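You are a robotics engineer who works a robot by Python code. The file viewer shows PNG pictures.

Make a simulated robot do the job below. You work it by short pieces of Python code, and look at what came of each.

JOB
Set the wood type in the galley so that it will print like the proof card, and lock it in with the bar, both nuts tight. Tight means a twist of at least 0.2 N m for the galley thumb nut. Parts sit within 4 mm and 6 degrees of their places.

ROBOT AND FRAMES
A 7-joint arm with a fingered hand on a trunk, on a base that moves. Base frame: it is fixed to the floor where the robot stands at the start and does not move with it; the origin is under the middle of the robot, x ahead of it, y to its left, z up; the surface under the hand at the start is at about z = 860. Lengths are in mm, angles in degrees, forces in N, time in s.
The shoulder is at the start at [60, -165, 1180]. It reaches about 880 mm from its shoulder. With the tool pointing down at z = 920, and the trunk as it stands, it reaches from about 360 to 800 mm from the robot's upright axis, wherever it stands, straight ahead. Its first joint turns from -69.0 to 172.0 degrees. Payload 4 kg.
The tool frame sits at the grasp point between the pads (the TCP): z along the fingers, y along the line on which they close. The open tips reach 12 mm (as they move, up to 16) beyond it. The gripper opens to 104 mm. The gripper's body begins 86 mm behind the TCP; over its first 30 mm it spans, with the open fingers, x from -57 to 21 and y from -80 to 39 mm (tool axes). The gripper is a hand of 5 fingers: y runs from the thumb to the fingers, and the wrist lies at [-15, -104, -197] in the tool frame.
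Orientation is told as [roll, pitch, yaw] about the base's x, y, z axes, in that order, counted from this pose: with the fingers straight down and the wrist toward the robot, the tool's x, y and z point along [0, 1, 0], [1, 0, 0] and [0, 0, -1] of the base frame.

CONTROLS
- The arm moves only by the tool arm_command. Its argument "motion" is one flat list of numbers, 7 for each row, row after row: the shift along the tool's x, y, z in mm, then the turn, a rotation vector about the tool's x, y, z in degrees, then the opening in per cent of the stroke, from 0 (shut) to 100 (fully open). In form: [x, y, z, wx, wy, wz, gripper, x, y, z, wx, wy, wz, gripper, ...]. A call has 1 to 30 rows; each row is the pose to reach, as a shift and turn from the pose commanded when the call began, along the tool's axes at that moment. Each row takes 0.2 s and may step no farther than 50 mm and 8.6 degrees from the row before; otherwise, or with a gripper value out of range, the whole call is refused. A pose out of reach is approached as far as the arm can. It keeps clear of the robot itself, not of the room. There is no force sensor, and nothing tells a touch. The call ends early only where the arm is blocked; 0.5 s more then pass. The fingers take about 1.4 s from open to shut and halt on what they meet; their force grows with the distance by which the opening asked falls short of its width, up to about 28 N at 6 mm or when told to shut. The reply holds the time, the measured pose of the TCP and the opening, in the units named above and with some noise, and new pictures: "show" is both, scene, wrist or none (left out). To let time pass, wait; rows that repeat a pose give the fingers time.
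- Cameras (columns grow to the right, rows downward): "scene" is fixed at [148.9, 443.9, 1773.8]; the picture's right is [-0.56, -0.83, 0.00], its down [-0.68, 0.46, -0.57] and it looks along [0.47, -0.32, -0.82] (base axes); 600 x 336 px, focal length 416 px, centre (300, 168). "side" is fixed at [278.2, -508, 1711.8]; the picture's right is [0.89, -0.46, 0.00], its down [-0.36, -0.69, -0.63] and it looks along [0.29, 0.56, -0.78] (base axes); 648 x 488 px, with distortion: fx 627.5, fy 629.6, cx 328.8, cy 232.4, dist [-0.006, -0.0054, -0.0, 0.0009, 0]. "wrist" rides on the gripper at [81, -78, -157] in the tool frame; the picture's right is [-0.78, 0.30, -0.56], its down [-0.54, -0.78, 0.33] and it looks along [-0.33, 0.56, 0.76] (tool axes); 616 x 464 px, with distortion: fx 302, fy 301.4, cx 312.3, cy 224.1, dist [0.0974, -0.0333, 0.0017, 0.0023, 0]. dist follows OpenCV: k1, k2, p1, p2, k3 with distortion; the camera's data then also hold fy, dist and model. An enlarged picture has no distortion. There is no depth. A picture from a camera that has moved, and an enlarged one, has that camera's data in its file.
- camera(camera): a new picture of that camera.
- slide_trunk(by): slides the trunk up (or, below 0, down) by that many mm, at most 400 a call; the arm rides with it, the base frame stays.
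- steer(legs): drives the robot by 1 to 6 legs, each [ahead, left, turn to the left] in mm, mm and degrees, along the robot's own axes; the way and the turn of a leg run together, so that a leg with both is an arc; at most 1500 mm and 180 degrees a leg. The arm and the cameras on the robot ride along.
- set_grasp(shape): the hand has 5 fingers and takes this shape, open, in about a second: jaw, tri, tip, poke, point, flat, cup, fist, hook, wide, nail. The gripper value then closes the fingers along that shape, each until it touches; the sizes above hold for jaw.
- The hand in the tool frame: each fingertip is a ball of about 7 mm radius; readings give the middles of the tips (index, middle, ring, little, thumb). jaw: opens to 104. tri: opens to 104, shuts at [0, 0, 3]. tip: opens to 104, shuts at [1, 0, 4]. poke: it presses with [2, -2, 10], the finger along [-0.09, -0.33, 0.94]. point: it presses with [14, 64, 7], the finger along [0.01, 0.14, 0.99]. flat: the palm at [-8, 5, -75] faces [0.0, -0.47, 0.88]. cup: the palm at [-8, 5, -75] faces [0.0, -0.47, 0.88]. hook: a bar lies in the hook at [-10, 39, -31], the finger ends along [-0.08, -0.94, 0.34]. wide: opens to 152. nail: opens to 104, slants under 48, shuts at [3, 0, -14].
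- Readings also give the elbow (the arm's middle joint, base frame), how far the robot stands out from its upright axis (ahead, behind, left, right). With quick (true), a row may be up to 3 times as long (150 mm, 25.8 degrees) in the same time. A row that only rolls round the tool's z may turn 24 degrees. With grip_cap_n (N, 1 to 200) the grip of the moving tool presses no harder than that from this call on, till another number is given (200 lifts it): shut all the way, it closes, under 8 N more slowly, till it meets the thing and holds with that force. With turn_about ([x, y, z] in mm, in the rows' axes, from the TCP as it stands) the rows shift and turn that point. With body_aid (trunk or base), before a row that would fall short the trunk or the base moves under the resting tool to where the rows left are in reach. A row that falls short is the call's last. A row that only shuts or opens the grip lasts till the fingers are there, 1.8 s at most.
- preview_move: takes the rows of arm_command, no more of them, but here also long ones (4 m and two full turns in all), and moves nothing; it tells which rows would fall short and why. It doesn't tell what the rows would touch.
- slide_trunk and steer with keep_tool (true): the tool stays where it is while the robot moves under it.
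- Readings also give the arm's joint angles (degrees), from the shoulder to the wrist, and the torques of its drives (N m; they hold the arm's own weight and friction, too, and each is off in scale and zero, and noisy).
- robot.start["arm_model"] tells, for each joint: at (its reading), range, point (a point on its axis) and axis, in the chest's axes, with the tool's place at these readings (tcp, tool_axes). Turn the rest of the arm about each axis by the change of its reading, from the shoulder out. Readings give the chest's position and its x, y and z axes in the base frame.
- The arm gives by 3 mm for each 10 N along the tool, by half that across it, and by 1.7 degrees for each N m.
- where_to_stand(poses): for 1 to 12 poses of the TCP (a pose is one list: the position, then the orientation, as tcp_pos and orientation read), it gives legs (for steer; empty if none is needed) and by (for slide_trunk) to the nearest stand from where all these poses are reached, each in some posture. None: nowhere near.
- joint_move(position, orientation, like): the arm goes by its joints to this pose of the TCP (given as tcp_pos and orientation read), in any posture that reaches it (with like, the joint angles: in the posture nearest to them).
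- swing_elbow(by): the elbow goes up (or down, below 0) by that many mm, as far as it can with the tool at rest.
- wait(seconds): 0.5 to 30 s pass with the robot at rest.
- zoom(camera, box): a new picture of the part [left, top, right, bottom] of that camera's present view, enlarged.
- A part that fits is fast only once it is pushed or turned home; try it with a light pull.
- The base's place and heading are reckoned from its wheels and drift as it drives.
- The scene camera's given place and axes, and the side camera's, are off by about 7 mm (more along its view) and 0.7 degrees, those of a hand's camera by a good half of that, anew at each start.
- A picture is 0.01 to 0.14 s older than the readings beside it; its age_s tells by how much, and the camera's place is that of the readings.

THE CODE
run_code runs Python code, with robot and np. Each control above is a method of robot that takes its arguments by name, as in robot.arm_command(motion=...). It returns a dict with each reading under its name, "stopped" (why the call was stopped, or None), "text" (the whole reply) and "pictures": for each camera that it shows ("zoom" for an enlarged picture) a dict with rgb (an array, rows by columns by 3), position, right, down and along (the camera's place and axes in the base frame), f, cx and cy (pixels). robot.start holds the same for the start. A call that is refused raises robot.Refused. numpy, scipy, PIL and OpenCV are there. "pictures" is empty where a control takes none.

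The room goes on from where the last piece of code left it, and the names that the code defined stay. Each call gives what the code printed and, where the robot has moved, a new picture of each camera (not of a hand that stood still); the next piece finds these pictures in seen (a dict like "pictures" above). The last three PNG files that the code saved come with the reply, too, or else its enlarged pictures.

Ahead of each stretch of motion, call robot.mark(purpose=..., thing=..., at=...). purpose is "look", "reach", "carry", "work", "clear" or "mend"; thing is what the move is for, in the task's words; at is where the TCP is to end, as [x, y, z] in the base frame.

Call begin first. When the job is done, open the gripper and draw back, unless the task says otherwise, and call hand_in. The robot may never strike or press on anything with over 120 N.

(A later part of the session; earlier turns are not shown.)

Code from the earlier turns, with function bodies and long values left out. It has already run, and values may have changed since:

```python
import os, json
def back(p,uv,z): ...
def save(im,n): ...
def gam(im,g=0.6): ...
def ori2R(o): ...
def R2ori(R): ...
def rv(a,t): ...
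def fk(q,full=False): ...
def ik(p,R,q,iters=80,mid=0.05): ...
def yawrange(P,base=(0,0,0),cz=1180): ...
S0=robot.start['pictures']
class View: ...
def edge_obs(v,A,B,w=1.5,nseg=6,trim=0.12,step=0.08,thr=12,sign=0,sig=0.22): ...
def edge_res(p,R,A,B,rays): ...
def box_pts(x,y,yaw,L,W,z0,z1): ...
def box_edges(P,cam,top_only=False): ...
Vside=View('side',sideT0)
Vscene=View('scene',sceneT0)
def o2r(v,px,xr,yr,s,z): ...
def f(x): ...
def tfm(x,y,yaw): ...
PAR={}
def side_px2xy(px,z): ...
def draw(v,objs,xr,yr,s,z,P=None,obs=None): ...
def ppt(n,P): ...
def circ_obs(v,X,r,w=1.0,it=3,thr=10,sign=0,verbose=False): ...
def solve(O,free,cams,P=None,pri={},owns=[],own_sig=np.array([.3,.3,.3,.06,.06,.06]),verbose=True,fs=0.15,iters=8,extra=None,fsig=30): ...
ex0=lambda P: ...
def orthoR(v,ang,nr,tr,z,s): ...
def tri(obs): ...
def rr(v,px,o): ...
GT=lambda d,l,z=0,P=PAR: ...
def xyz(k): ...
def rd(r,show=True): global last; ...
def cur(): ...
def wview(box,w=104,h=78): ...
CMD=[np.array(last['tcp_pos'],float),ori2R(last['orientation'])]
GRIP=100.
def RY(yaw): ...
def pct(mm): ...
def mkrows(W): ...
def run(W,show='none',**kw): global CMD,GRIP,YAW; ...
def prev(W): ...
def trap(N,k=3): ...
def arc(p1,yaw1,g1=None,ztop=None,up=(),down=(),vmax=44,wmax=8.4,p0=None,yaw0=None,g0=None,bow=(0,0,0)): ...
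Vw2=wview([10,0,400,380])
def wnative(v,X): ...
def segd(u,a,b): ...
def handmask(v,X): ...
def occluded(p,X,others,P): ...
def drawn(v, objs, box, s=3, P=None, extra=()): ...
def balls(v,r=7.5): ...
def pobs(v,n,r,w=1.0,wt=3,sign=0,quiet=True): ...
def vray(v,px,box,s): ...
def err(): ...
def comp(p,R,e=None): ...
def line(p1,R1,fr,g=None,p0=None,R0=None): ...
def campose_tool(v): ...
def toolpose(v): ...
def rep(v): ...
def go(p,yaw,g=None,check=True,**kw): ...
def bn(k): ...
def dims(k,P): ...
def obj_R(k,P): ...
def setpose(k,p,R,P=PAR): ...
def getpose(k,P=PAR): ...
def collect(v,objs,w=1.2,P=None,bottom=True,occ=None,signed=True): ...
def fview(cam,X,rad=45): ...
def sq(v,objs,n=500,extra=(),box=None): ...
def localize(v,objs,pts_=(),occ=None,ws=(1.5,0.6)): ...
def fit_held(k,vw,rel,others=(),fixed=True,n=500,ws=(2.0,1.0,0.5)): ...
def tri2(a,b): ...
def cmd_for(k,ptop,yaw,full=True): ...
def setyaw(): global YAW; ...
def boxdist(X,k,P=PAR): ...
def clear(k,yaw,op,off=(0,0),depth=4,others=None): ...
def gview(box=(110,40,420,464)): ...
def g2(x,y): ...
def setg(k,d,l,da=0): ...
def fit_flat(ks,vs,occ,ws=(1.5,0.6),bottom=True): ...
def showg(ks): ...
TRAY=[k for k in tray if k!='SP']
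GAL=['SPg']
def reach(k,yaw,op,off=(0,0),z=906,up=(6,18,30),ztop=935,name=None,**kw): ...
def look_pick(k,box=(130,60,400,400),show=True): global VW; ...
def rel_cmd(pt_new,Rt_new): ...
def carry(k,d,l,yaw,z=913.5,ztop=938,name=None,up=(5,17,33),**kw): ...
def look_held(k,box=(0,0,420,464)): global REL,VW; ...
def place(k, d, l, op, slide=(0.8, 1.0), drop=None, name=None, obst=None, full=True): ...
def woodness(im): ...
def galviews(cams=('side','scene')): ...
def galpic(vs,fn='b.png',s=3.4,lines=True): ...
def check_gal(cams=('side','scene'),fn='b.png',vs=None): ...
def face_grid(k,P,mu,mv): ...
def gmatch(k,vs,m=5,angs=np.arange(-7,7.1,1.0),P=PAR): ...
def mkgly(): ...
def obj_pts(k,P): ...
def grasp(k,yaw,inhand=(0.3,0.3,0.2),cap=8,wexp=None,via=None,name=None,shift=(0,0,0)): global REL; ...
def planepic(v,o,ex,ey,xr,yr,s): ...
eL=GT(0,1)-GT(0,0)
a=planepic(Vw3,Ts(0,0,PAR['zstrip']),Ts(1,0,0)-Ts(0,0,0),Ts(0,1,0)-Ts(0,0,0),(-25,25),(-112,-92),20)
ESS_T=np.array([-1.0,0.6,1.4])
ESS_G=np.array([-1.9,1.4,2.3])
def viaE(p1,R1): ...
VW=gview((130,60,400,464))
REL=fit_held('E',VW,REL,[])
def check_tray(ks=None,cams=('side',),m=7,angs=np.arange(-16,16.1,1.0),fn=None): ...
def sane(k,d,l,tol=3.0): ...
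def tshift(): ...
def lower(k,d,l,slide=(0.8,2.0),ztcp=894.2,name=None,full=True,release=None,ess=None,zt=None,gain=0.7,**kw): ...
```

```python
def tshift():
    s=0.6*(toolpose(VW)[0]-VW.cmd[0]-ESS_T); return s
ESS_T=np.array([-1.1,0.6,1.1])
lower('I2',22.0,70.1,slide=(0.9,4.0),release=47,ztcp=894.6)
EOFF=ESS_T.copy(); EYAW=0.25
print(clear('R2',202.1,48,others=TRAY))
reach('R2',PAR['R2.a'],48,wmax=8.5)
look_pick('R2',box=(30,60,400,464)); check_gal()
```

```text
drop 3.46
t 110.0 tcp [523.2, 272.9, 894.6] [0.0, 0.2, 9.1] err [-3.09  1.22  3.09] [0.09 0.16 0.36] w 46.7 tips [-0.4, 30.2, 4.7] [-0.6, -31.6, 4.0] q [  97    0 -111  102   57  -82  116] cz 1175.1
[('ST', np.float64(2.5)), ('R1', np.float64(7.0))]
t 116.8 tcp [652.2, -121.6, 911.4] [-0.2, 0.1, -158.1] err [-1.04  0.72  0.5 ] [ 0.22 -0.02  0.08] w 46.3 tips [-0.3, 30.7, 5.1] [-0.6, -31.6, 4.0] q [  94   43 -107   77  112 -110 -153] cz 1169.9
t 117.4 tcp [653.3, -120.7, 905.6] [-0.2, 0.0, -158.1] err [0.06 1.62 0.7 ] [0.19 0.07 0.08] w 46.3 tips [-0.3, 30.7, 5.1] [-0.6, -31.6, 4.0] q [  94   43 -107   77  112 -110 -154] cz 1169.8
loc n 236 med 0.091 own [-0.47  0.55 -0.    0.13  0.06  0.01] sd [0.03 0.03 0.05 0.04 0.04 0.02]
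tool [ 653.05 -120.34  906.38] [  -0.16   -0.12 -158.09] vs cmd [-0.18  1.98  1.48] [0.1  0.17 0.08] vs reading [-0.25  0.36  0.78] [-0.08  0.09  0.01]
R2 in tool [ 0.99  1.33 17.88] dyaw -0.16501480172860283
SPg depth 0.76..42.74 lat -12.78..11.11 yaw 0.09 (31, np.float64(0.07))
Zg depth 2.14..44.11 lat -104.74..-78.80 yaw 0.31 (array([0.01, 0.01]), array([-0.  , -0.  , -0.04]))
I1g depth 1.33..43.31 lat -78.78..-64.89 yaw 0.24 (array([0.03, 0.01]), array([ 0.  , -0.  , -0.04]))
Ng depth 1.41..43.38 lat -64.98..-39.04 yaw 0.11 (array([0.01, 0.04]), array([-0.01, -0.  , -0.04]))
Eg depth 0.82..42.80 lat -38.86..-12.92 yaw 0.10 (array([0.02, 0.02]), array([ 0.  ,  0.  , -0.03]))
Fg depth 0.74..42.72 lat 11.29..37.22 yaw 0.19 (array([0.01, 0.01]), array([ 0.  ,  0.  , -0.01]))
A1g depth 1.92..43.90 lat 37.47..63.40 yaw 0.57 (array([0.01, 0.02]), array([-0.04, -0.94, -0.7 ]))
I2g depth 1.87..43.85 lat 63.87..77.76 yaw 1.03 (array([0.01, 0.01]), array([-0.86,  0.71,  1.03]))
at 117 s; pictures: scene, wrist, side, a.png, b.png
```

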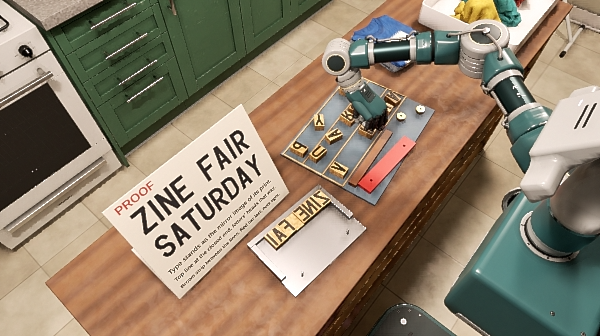

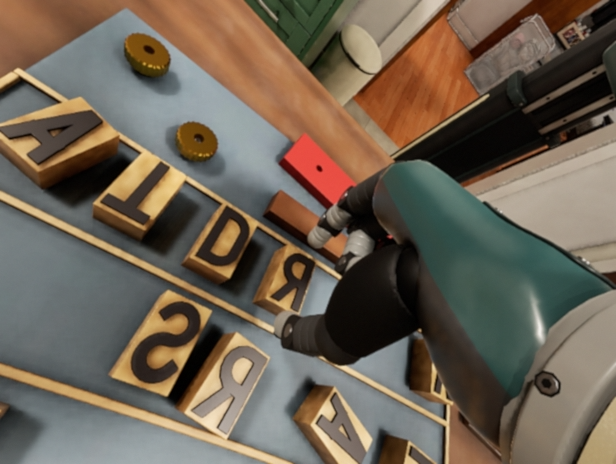

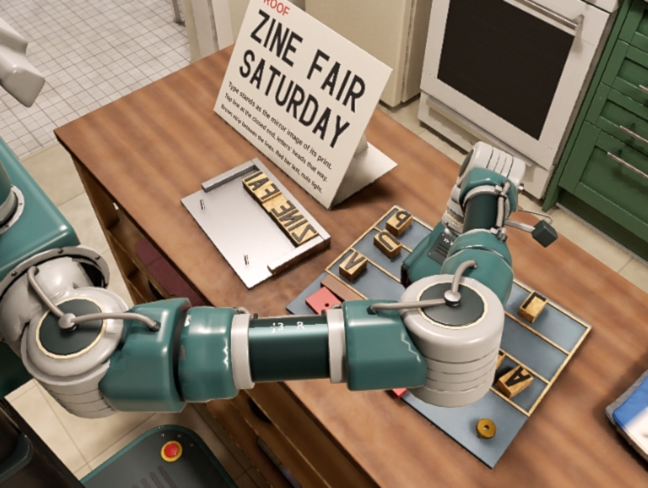

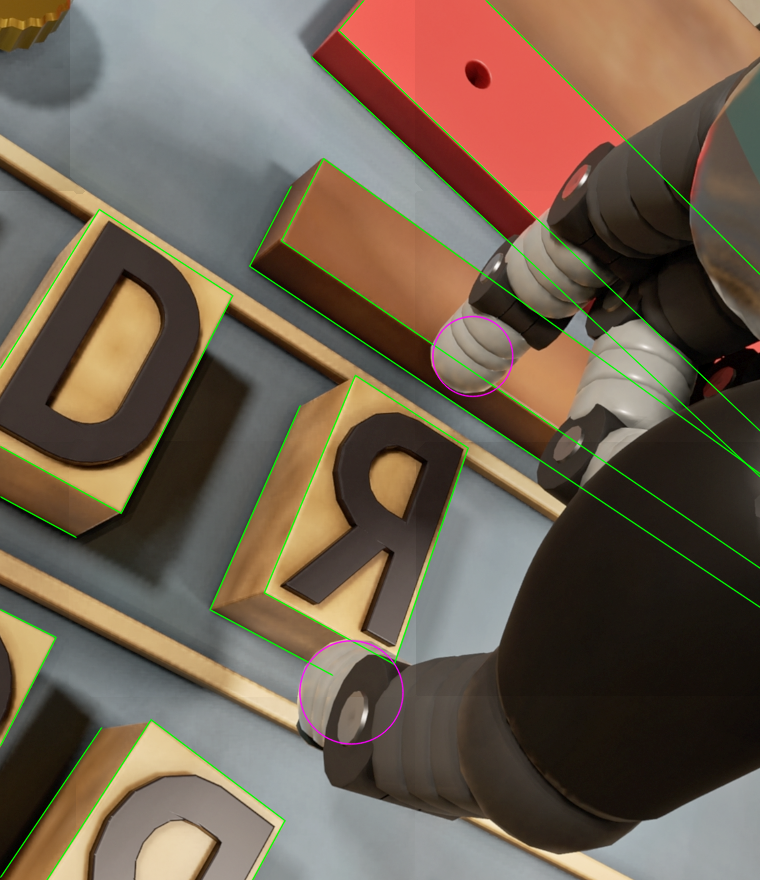

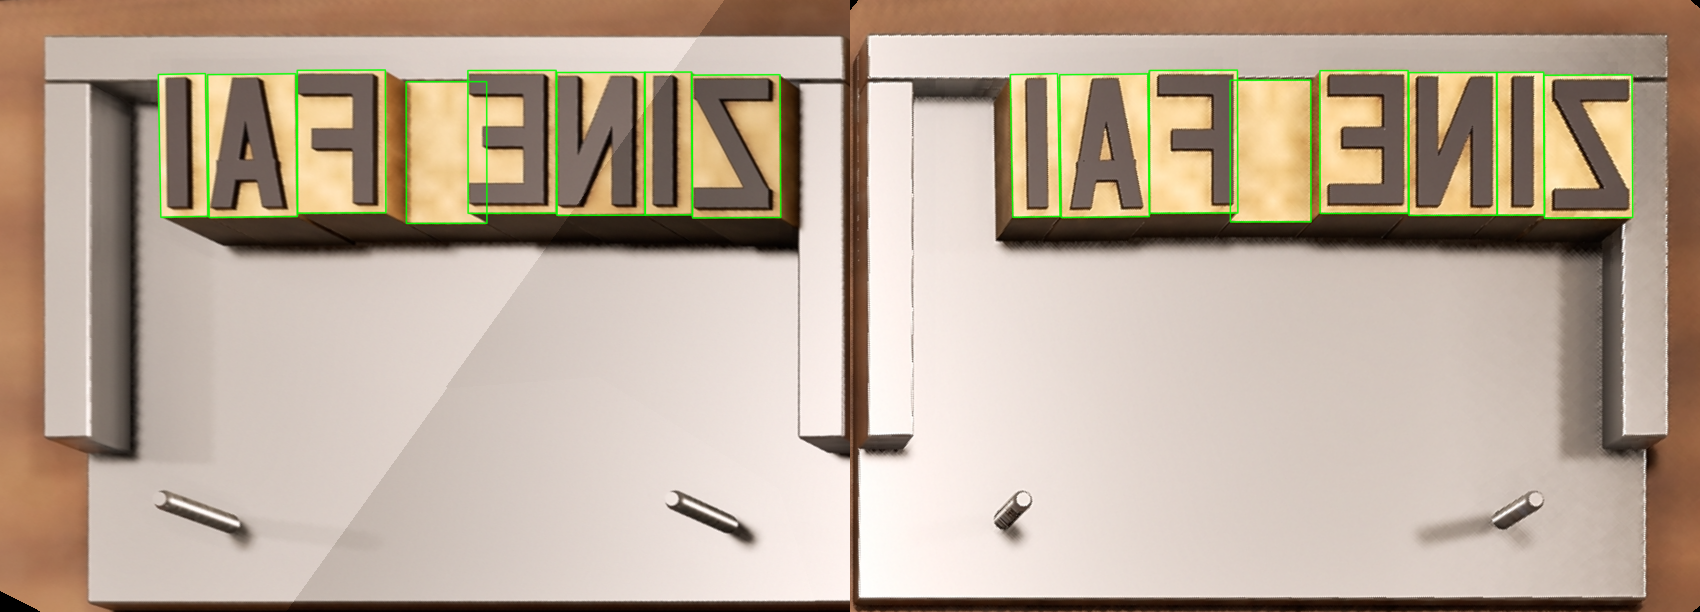

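```python
def carry(k,d,l,yaw,z=913.5,ztop=938,name=None,up=(5,17,33),down=(14,5),**kw):
    X=GT(d,l,z)-RY(yaw)@(REL[0]*[1,1,0]); robot.mark(purpose='carry',thing=name or 'type letter '+k[0],at=[float(X[0]),float(X[1]),892.])
    go(X,yaw,up=up,ztop=ztop,down=down,**kw)
grasp('R2',PAR['R2.a'],inhand=(0.4,0.0,0.7),wexp=41,shift=tshift()*0.5)
EOFF=np.array([-2.3,1.4,1.8]); EYAW=0.25
carry('R2',23.5,93.5,PAR['gyaw'],up=(6,20,34),down=(10,),wmax=8.55)
look_held('R2')
```

```text
t 119.8 tcp [650.5, -123.2, 889.9] [-0.2, 0.1, -158.1] err [-1.95 -0.28  2.06] [ 0.32  0.15 -0.09] w 37.1 tips [-0.8, 24.1, 4.6] [-0.5, -28.5, 3.2] q [  92   43 -107   77  111 -108 -154] cz 1169.9
t 126.9 tcp [518.4, 295.9, 914.0] [0.1, 0.2, 9.0] err [-2.87  1.07  2.3 ] [0.07 0.21 0.17] w 37.1 tips [-0.8, 24.1, 4.6] [-0.5, -28.5, 3.2] q [  98   -2 -107   99   60  -84  113] cz 1168.4
loc n 88 med 0.125 own [-0.13 -0.67 -0.71  0.12 -0.01 -0.1 ] sd [0.12 0.06 0.24 0.08 0.13 0.04]
tool [518.62 295.9  913.35] [0.38 0.12 9.05] vs cmd [-2.65  1.07  1.65] [0.36 0.17 0.22] vs reading [ 0.22  0.   -0.65] [ 0.29 -0.04  0.05]
held R2 n 118 med 0.14 in tool [ 1.6  -0.8   0.33] world [517.57, 297.36, 913.04, 0.59, 1.14, 8.99] sd [0.07 0.03 0.07 0.17 0.27 0.11]
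galley d,l 24.7 94.44
at 127 s; pictures: scene, wrist, side, a.png
```

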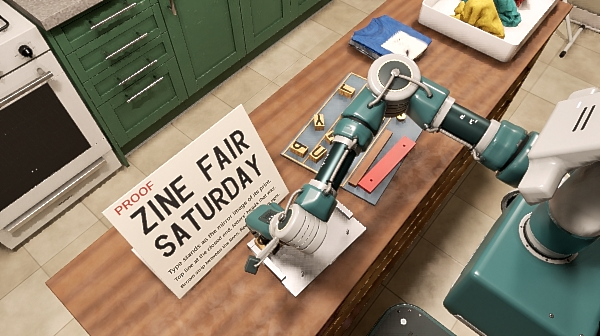

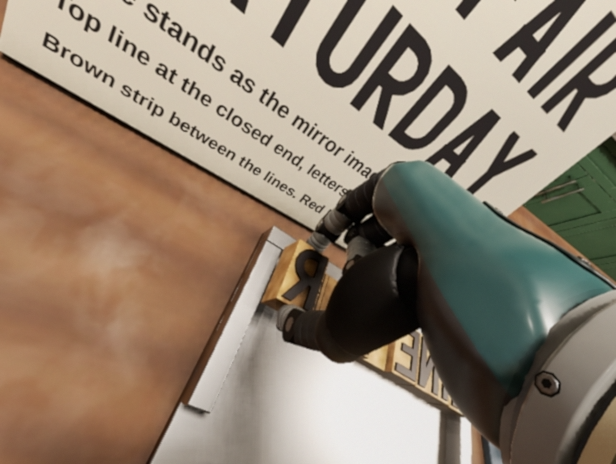

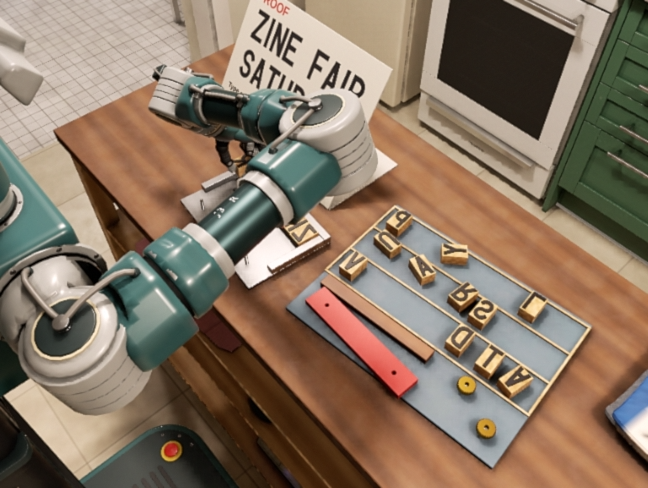

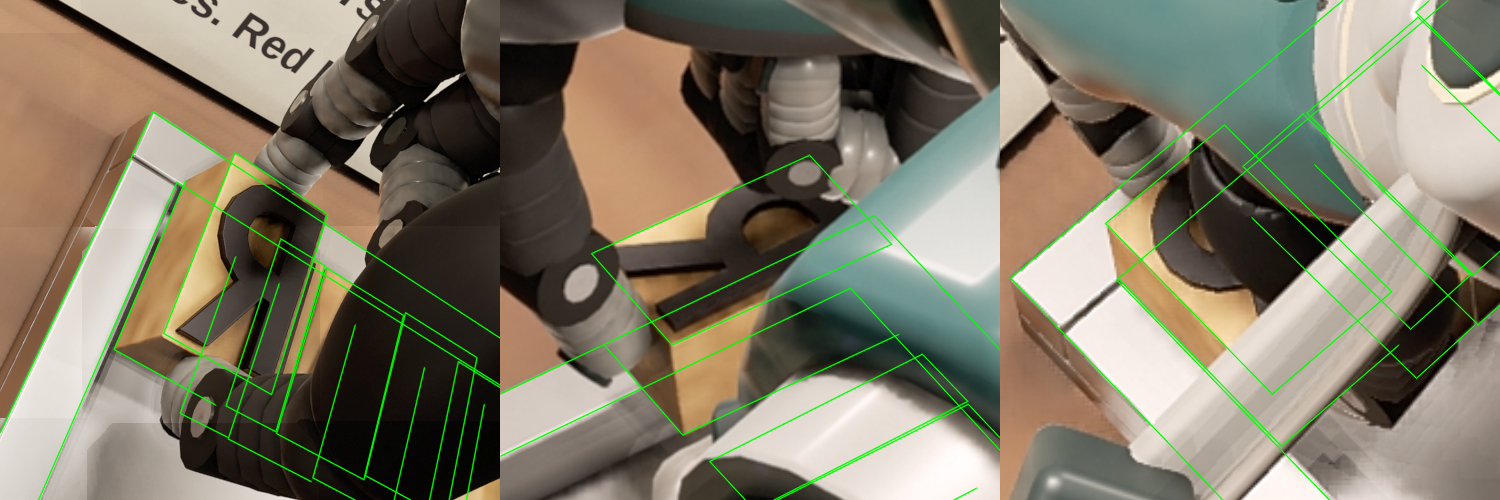

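```python
def stage(k,d,l,zt,slide,name=None,gain=0.6):
    p1,R1=cmd_for(k,GT(d,l,zt),PAR['gyaw']); o=GT(slide[0],slide[1])-GT(0,0)
    e=toolpose(VW)[0]-VW.cmd[0]; p1=p1+gain*(e-ESS_G)*[1,1,0.7]
    W=line(p1+o,R1,[(.9,.4),(1,.85)])+[(p1+o*f,R1,GRIP) for f in(0.6,0.15,0,0)]
    robot.mark(purpose='carry',thing=name or 'type letter '+k[0],at=[float(a) for a in GT(d,l,894)])
    run(W); setyaw()
ESS_G=np.array([-2.2,1.3,2.0])
stage('R2',22.8,90.4,904.0,(0.3,3.0))
look_held('R2')
print('bottom corners',[np.round(g2(*q[:2])+(q[2],),2) for q in obj_pts('R2h',PAR)[4:]])
```

```text
t 128.3 tcp [520.3, 292.7, 904.5] [-0.3, -1.1, 9.1] err [-3.21  1.69  1.95] [0.28 0.08 0.17] w 37.1 tips [-0.8, 24.1, 4.6] [-0.5, -28.5, 3.2] q [  92   -1 -103  100   54  -90  111] cz 1165.2
loc n 74 med 0.111 own [ 1.37 -0.4  -1.75  0.04 -0.05 -0.11] sd [0.11 0.07 0.28 0.11 0.14 0.04]
tool [521.29 291.93 904.25] [-0.16 -1.08  9.07] vs cmd [-2.22  0.92  1.69] [0.42 0.12 0.14] vs reading [ 0.99 -0.77 -0.25] [ 0.14  0.04 -0.03]
held R2 n 113 med 0.12 in tool [ 1.62 -1.16  0.27] world [519.89, 293.35, 903.94, 0.38, -1.4, 8.85] sd [0.05 0.03 0.06 0.15 0.21 0.1 ]
galley d,l 23.04 90.11
bottom corners [array([  1.5 , 103.13, 883.73]), array([  1.6 ,  77.2 , 883.55]), array([ 43.56,  77.37, 882.53]), array([ 43.46, 103.3 , 882.7 ])]
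at 128 s; pictures: scene, wrist, side, a.png
```

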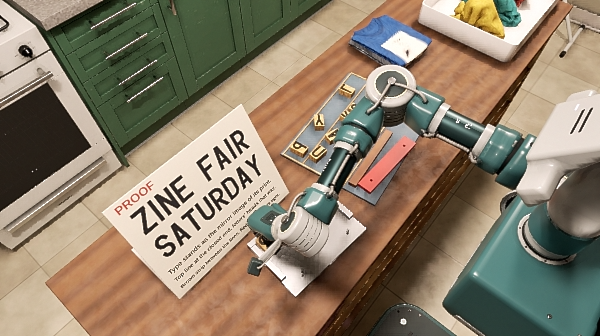

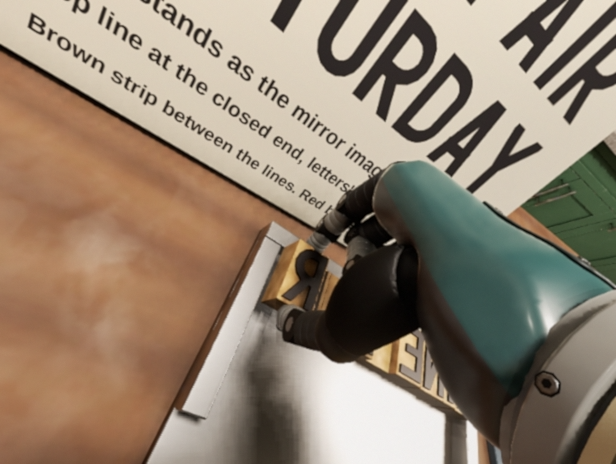

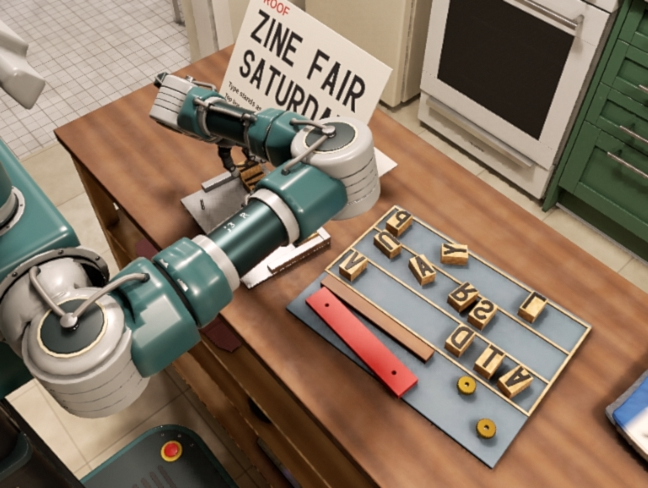

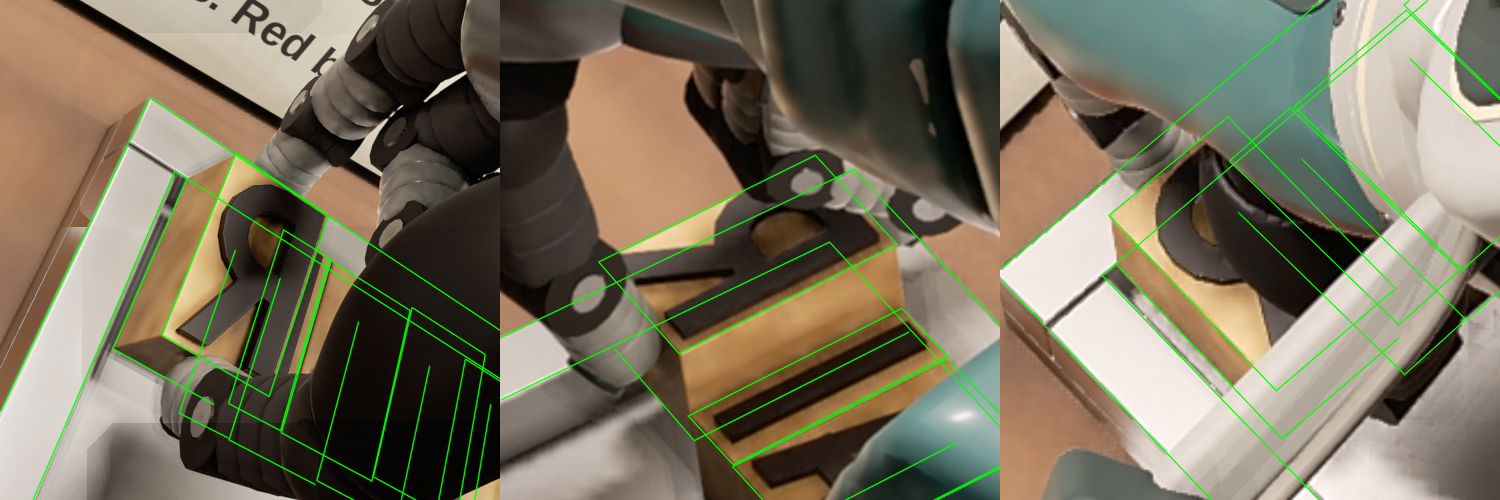

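```python
def finish(k,dd,dl,ztcp=894.4,rel=47,pitch=0,name=None,d=None,l=None):
    pt,_=toolpose(VW); p1=CMD[0]+GT(dd,dl)-GT(0,0)+[0,0,ztcp-0.3-pt[2]]; R1=rv(eL,np.radians(pitch))@CMD[1]
    W=line(p1,R1,[(.7,.25),(1,.65),(1,.92),(1,1)])+[(p1,R1,pct(rel))]
    robot.mark(purpose='carry',thing=name or 'type letter '+k[0],at=[float(a) for a in p1+ESS_G])
    run(W); setyaw(); setg(k,d,l); GAL.append(k+'g')
finish('R2',-0.4,0.5,pitch=0.8,d=22.5,l=90.7)
print([(o,clear('ST',21.6,27,off=(o,0),depth=2.5,others=TRAY)) for o in(0,-20,-30,-40,-50)])
EOFF=ESS_T.copy(); EYAW=0.25
reach('ST',PAR['ST.a'],27,off=(-45,0),z=900,name='brown strip',bow=(15,0,0))
look_pick('ST',box=(30,30,420,464)); check_gal()
```

```text
t 130.4 tcp [521.9, 292.1, 894.5] [-0.6, -0.3, 8.9] err [-1.93  0.53  2.09] [-0.02  0.04 -0.04] w 47.1 tips [0.5, 29.9, 4.4] [-0.2, -32.6, 2.8] q [  91   -1 -104   99   53  -89  111] cz 1165.4
[(0, [('BAR', np.float64(38.3)), ('BAR', np.float64(-4.9))]), (-20, [('BAR', np.float64(41.1)), ('BAR', np.float64(-2.2))]), (-30, [('BAR', np.float64(42.6)), ('BAR', np.float64(-0.9))]), (-40, [('BAR', np.float64(44.0)), ('BAR', np.float64(0.4))]), (-50, [('BAR', np.float64(45.5)), ('BAR', np.float64(1.7))])]
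t 135.0 tcp [594.8, -118.1, 900.2] [-0.1, -0.2, 21.4] err [-1.82 -0.06  1.3 ] [-0.02 -0.22  0.05] w 28.8 tips [1.6, 20.5, 3.9] [0.8, -21.9, 3.8] q [ 101   82 -116  133   49  -54   58] cz 1165.1
loc n 236 med 0.07 own [ 0.94 -0.91 -0.98 -0.02  0.08 -0.03] sd [0.04 0.06 0.06 0.04 0.02 0.02]
tool [ 594.93 -118.89  900.13] [ 0.09 -0.13 21.54] vs cmd [-1.7  -0.86  1.23] [ 0.13 -0.09  0.19] vs reading [ 0.13 -0.79 -0.07] [0.15 0.14 0.14]
ST in tool [46.11  1.   18.98] dyaw -0.06475640377853153
SPg depth 0.72..42.70 lat -12.79..11.10 yaw 0.06 (31, np.float64(0.08))
Zg depth 2.14..44.12 lat -104.73..-78.80 yaw 0.35 (array([0.01, 0.01]), array([-0.  ,  0.01,  0.04]))
I1g depth 1.34..43.31 lat -78.78..-64.89 yaw 0.26 (array([0.04, 0.01]), array([-0.01, -0.  ,  0.02]))
Ng depth 1.41..43.38 lat -64.98..-39.05 yaw 0.11 (array([0.02, 0.04]), array([ 0., -0., -0.]))
Eg depth 0.80..42.78 lat -38.86..-12.93 yaw 0.07 (array([0.02, 0.02]), array([ 0.02, -0.  , -0.03]))
Fg depth 0.66..42.63 lat 11.29..37.22 yaw 0.13 (array([0.01, 0.01]), array([ 0.08, -0.  , -0.06]))
A1g depth 1.60..43.58 lat 37.21..63.15 yaw -0.03 (array([0.01, 0.02]), array([ 0.32, -0.26, -0.61]))
I2g depth 1.44..43.42 lat 63.41..77.29 yaw 0.09 (array([0.01, 0.01]), array([ 0.42, -0.47, -0.93]))
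R2g depth 2.23..44.21 lat 77.51..103.44 yaw 0.44 (array([0.02, 0.02]), array([-0.72, -0.23,  0.44]))
at 135 s; pictures: scene, wrist, side, a.png, b.png
```

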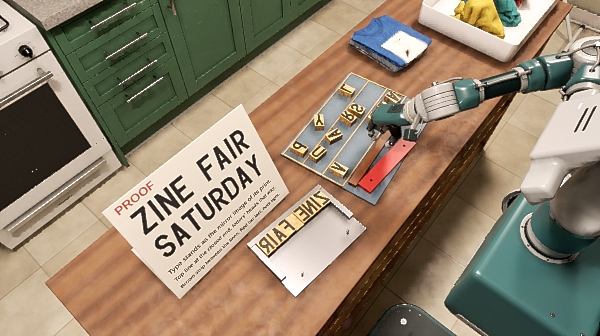

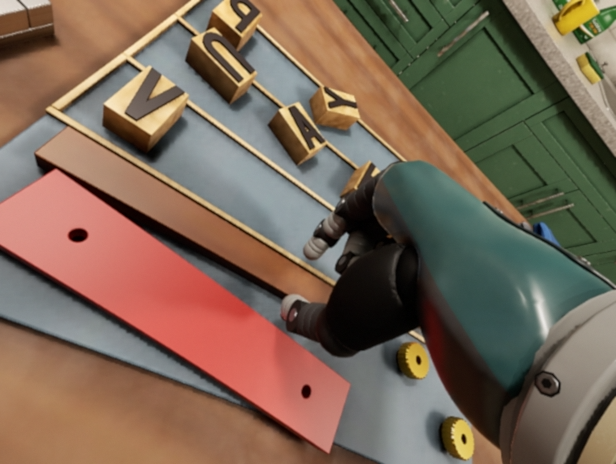

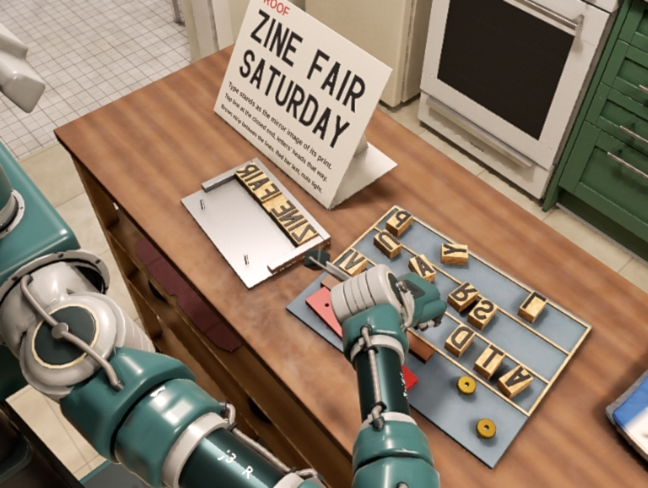

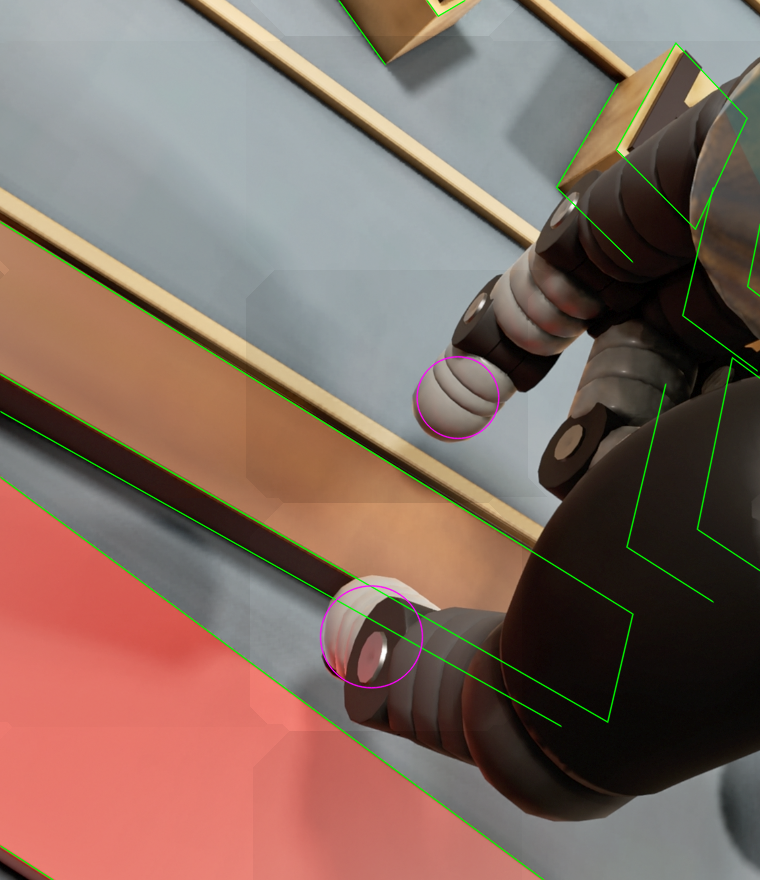

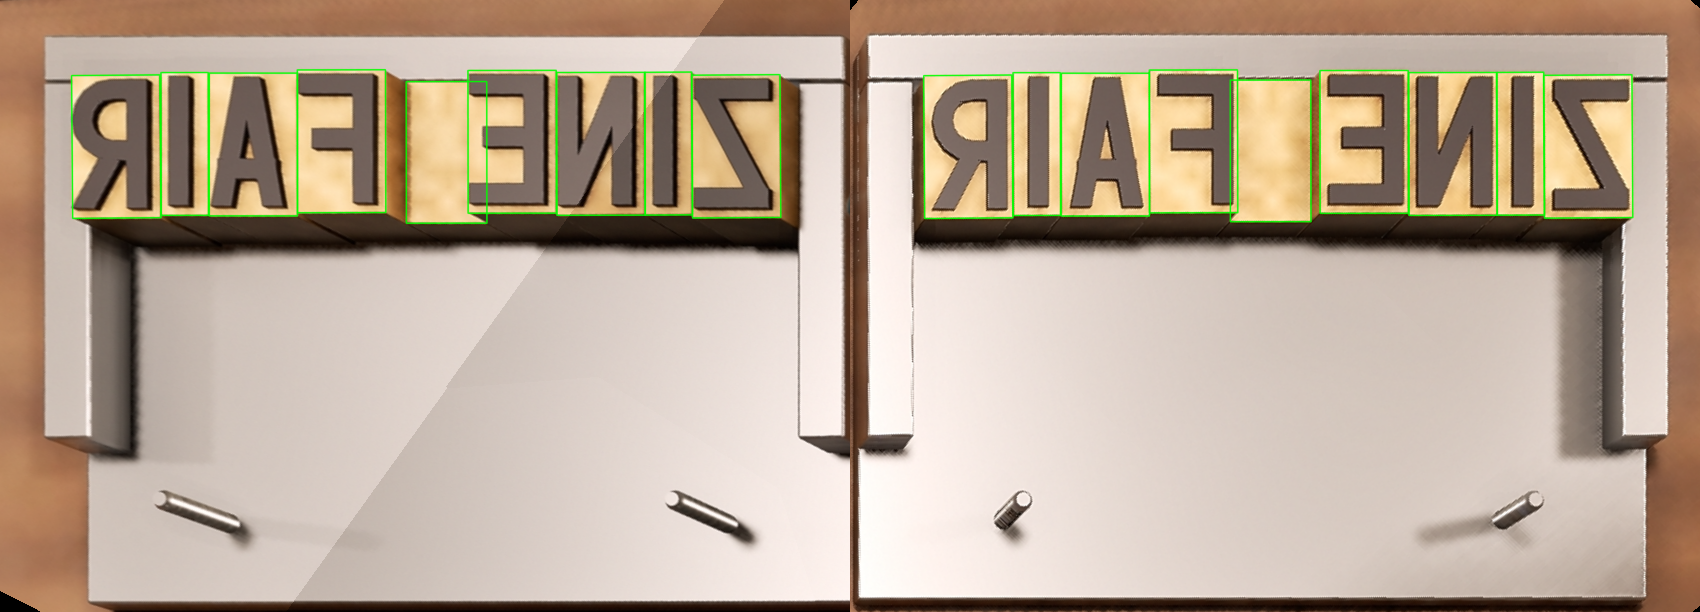

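```python
Ts=tfm(PAR['ST.x'],PAR['ST.y'],22.0); ex_=Ts(1,0,0)-Ts(0,0,0); ey_=Ts(0,1,0)-Ts(0,0,0)
import matplotlib; matplotlib.use('Agg'); import matplotlib.pyplot as plt
fig,ax=plt.subplots(2,1,figsize=(12,8)); a=np.arange(5,30,0.05)
for j,h in enumerate((3,5)):
    for v,n in((VW,'wrist'),(Vside,'side'),(Vscene,'scene'),(Vw2,'w2')):
        X=Ts(0,0,PAR['zt']+h)+a[:,None,None]*ex_+np.arange(18,28,0.5)[None,:,None]*ey_; C=np.nanmean(v.sample(X),1); ax[j].plot(a,C[:,0],label=n)
    ax[j].legend(); ax[j].grid(); ax[j].set_title(str(h))
plt.savefig('a.png')
```

```text
Traceback (most recent call last):
  File "code57", line 3, in <module>
    import matplotlib; matplotlib.use('Agg'); import matplotlib.pyplot as plt
    ^^^^^^^^^^^^^^^^^
ModuleNotFoundError: No module named 'matplotlib'
at 135 s; pictures: none, as the robot has not moved
```

```python
rows=[]
for h in(3,5):
    rows.append(np.hstack([np.vstack([planepic(v,Ts(0,0,PAR['zt']+h),ex_,ey_,(5,30),(20,26),24) for v in(VW,Vside,Vscene,Vw2)])]))
save(np.hstack(rows),'a.png')
for v in(VW,Vside,Vscene,Vw2):
    d=Ts(18,23,871)-v.pose()[0]; print(d@ex_/-d[2])
```

```text
0.5251730608584014
0.5459784823412785
0.23685503015729112
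0.8271610573653488
at 135 s; pictures: a.png
```

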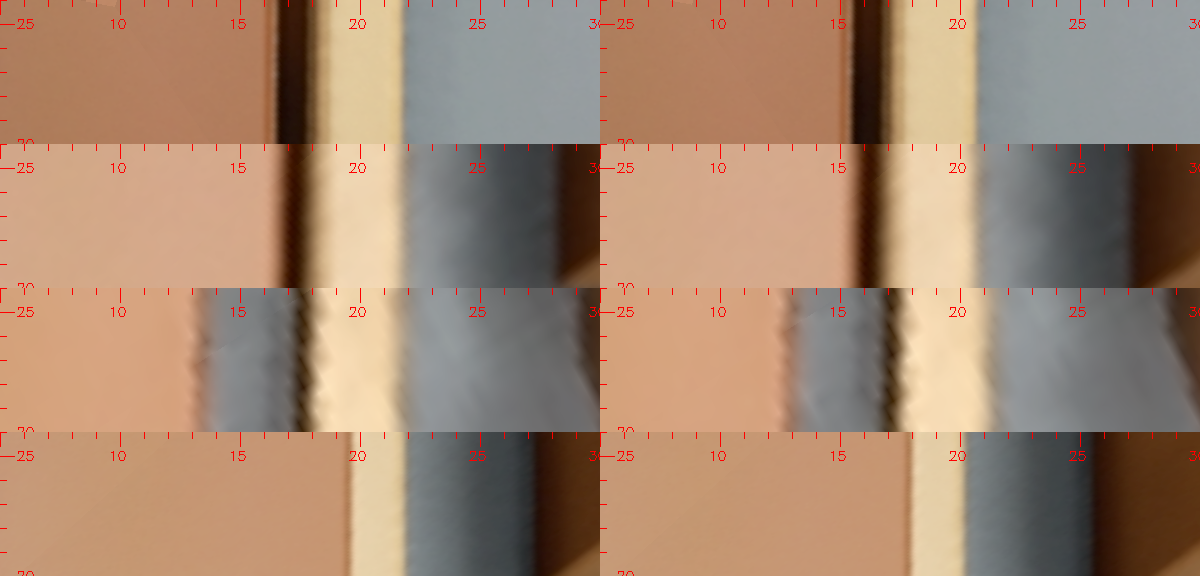

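```python
def viaS(p1,R1):
    o=R1@np.array([-46.,0.6,0]); W=line(p1+o,R1,[(.8,.3),(1,.68),(1,.93)])
    return W+[(p1+o*f,R1,GRIP) for f in(0.88,0.62,0.36,0.14,0.03,0.0)]
grasp('ST',PAR['ST.a'],inhand=(0.5,0.0,1.2),cap=14,wexp=22,shift=tshift(),via=viaS,name='brown strip')
VW=gview((0,30,420,464)); localize(VW,[k for k in TRAY if k in('Y','A2','U','P','V','R1')],occ=TRAY); rep(VW)
REL=fit_held('ST',VW,REL,[])
```

```text
t 138.5 tcp [579.9, -74.3, 882.0] [-0.2, 0.2, 21.6] err [-0.58  1.78  0.73] [-0.13  0.03  0.18] w 21.4 tips [-0.1, 18.4, 4.4] [0.9, -12.3, 2.0] q [  96   74 -115  135   41  -58   70] cz 1164.7
loc n 136 med 0.05 own [ 1.65 -0.07  0.28 -0.08 -0.03 -0.02] sd [0.11 0.07 0.18 0.05 0.04 0.03]
tool [580.66 -75.06 882.3 ] [-0.14  0.21 21.63] vs cmd [0.18 1.02 1.03] [-0.09  0.06  0.22] vs reading [ 0.76 -0.76  0.3 ] [0.05 0.03 0.03]
held ST n 87 med 0.25 in tool [ 0.39 -1.5   0.18] world [579.12, -75.25, 882.12, -0.12, -8.0, 21.08] sd [0.05 0.04 0.1  0.06 0.35 0.04]
at 139 s; pictures: scene, wrist, side, a.png
```

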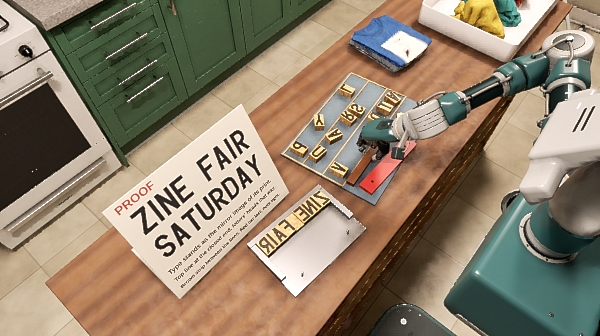

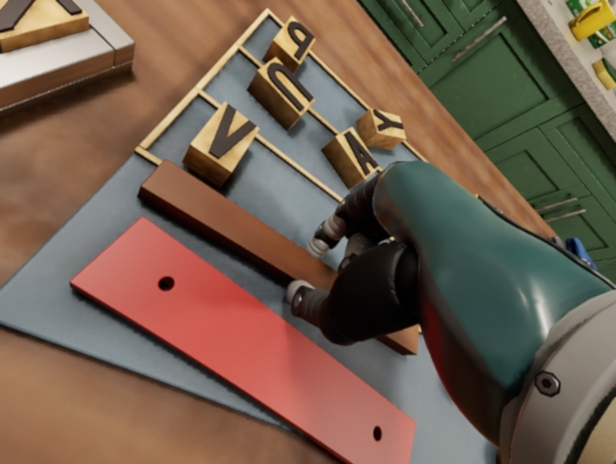

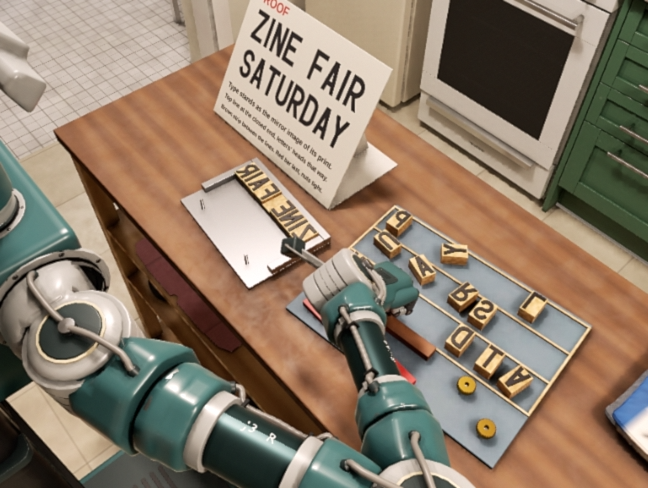

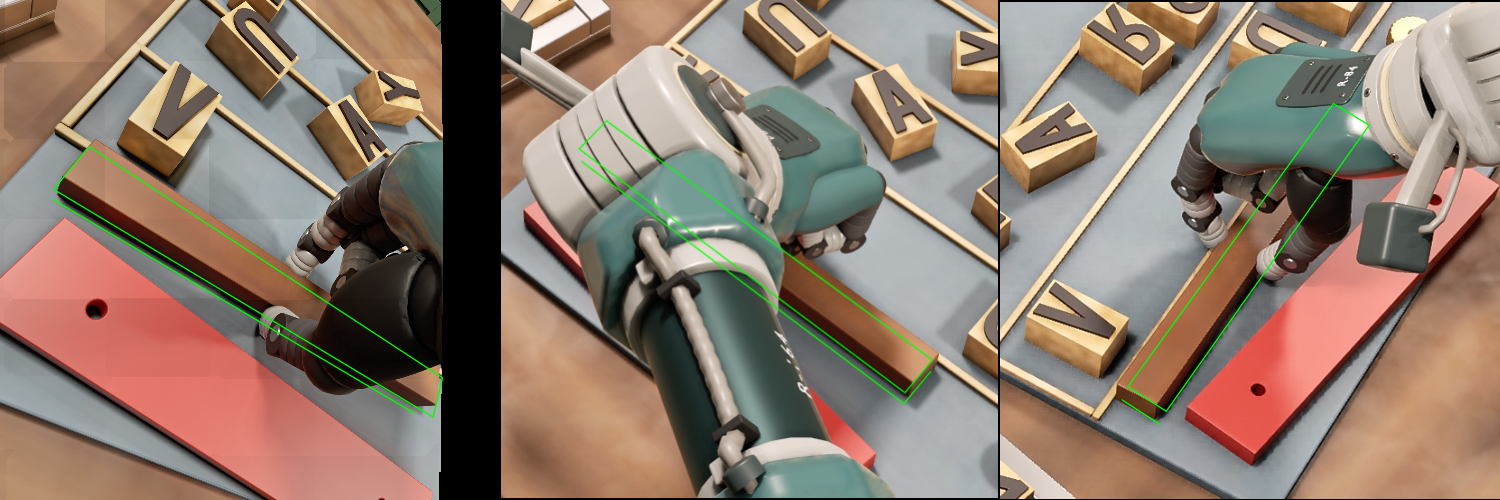

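```python
vc=fview('scene',np.array([560,-30,878.]),85); vs_=fview('side',np.array([612,-160,878.]),40)
save(np.hstack([sq(VW,[],700,box=[260,200,370,330]),sq(vc,[],700)]),'a.png')
save(np.hstack([sq(VW,[],600,box=[120,140,210,230]),sq(vs_,[],600)]),'b.png')
print(last['fingertips'])
```

```text
[[-0.1, 18.4, 4.4], [-8.0, -3.0, -53.6], [-25.3, -7.0, -61.4], [-35.2, -7.8, -67.7], [0.9, -12.3, 2.0]]
at 139 s; pictures: a.png, b.png
```

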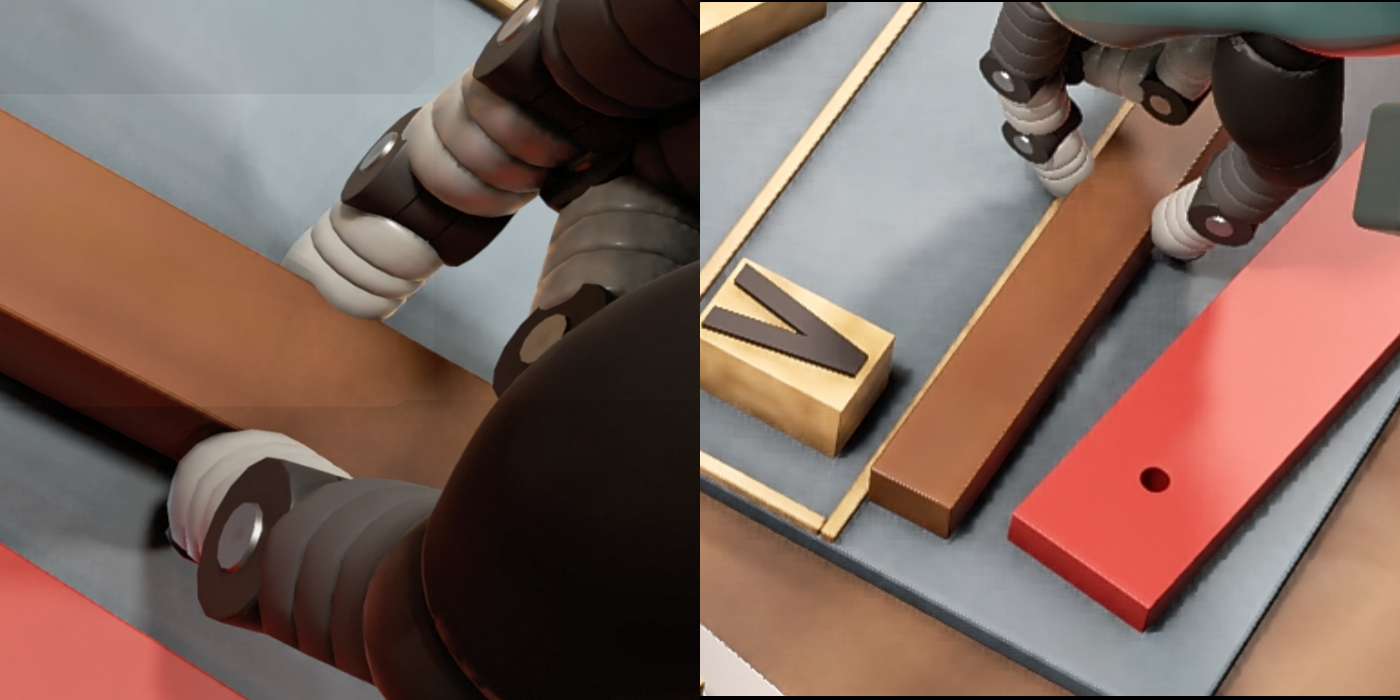

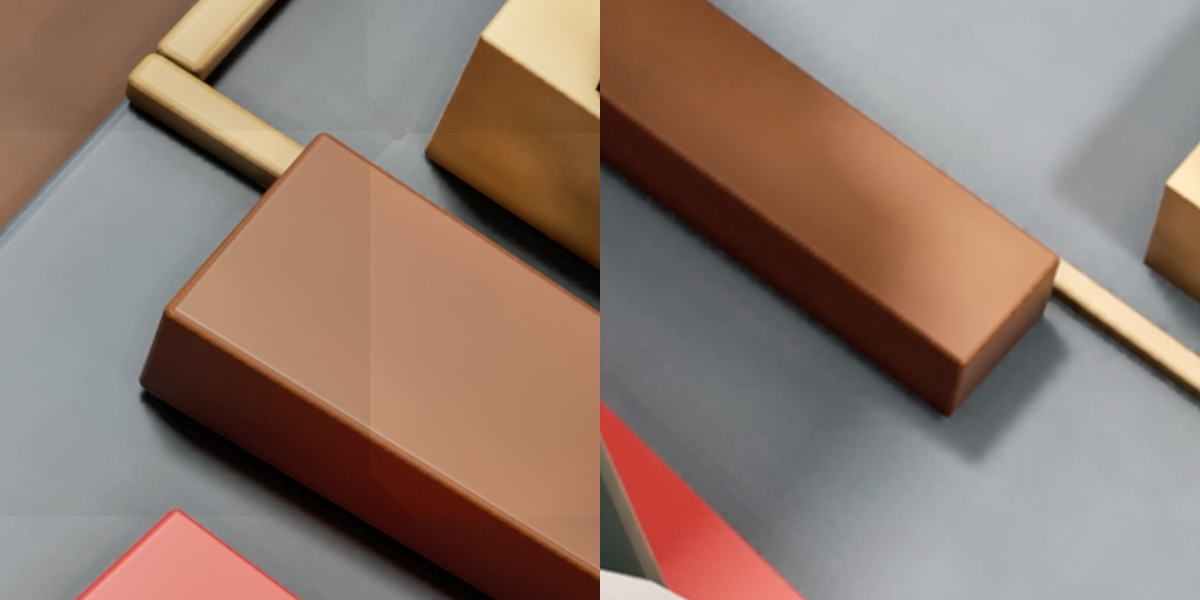

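```python
REL=(np.array([0.5,4.0,0.8]),RY(21.63).T@rv([0,0,1],np.radians(21.6)))
REL=fit_held('ST',VW,REL,[])
print(PAR['ST.x'],PAR['ST.y'])
# bar from its two holes
def px2plane(v,px,z):
    p,R=v.pose(); q=dict(S0[v.cam],position=p,right=R[:,0],down=R[:,1],along=R[:,2]); return back(q,np.array(px,float),z)
h=[circ_obs(VW,px2plane(VW,u,PAR['zbar']),3.5,1.5,sign=1)[1] for u in((166,284),(377.5,434))]; print(h,np.linalg.norm(h[0]-h[1]))
print('bar was',PAR['BAR.x'],PAR['BAR.y'],PAR['BAR.a'])
PAR['BAR.x'],PAR['BAR.y']=((h[0]+h[1])/2)[:2]; d=h[0]-h[1]; PAR['BAR.a']=float(np.degrees(np.arctan2(d[1],d[0]))-90); print(PAR['BAR.x'],PAR['BAR.y'],PAR['BAR.a'])
```

```text
held ST n 124 med 0.14 in tool [0.47 4.46 0.71] world [584.64, -72.98, 881.57, -0.11, 2.69, 21.28] sd [0.04 0.04 0.07 0.04 0.22 0.03]
578.9582677084501 -75.59668323107627
[array([517.  , -25.87, 879.39]), array([ 552.74, -171.8 ,  879.39])] 150.2430939571225
bar was 538.603086201357 -98.61756127545651 13.296721020985693
534.8685311931478 -98.83605841580106 13.761968249535713
at 139 s; pictures: a.png
```

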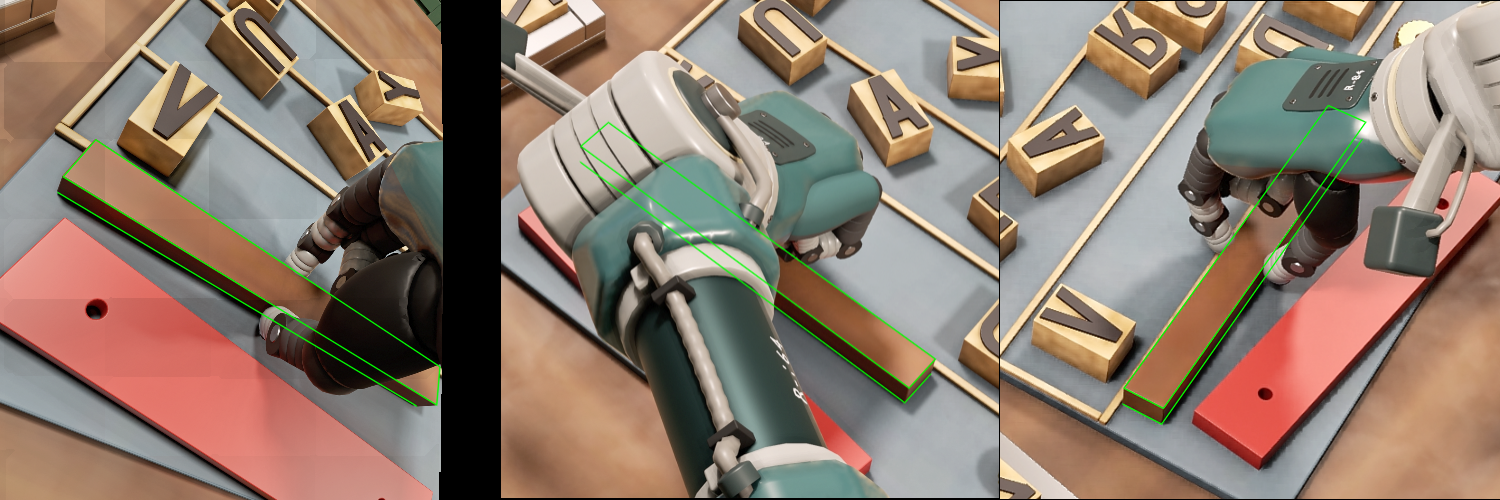

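```python
EOFF=np.array([-1.9,1.2,1.6]); EYAW=0.25
REL=(np.array([0.47,2.5,0.71]),REL[1])
carry('ST',75,0,PAR['gyaw']+0.3,z=903,ztop=932,name='brown strip',up=(3,9,20,34),vmax=36)
VW=gview((0,0,616,464)); localize(VW,['G']+GAL,['s1','s2']); rep(VW)
for y in(4.4,2.2,0):
    R_=fit_held('ST',VW,(np.array([0.47,y,0.71]),RY(21.63).T@rv([0,0,1],np.radians(21.3))),['G']+GAL,fixed=False)
```

```text
t 142.3 tcp [480.6, 195.5, 903.2] [0.4, 0.1, 9.5] err [-1.72  1.4   1.8 ] [0.38 0.16 0.37] w 19.8 tips [0.5, 18.1, 4.1] [-0.4, -12.9, 2.0] q [  93   12 -104  123   52  -95  119] cz 1163.8
loc n 208 med 0.075 own [ 2.03 -1.21 -0.6  -0.08  0.17 -0.  ] sd [0.04 0.03 0.04 0.03 0.04 0.02]
tool [480.95 194.92 902.74] [0.39 0.08 9.56] vs cmd [-1.38  0.82  1.34] [0.37 0.15 0.43] vs reading [ 0.35 -0.58 -0.46] [-0.   -0.02  0.06]
held ST n 29 med 0.03 in tool [ 0.33  2.77 -0.41] world [483.63, 195.7, 903.16, 0.99, 0.62, 10.33] sd [0.14 0.15 0.31 0.23 0.34 0.12]
held ST n 29 med 0.03 in tool [ 0.31  2.74 -0.47] world [483.6, 195.67, 903.22, 1.03, 0.61, 10.34] sd [0.14 0.14 0.31 0.22 0.34 0.11]
held ST n 29 med 0.02 in tool [ 0.29  2.71 -0.53] world [483.57, 195.65, 903.27, 1.07, 0.59, 10.36] sd [0.14 0.14 0.31 0.22 0.34 0.11]
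at 142 s; pictures: scene, wrist, side, a.png
```

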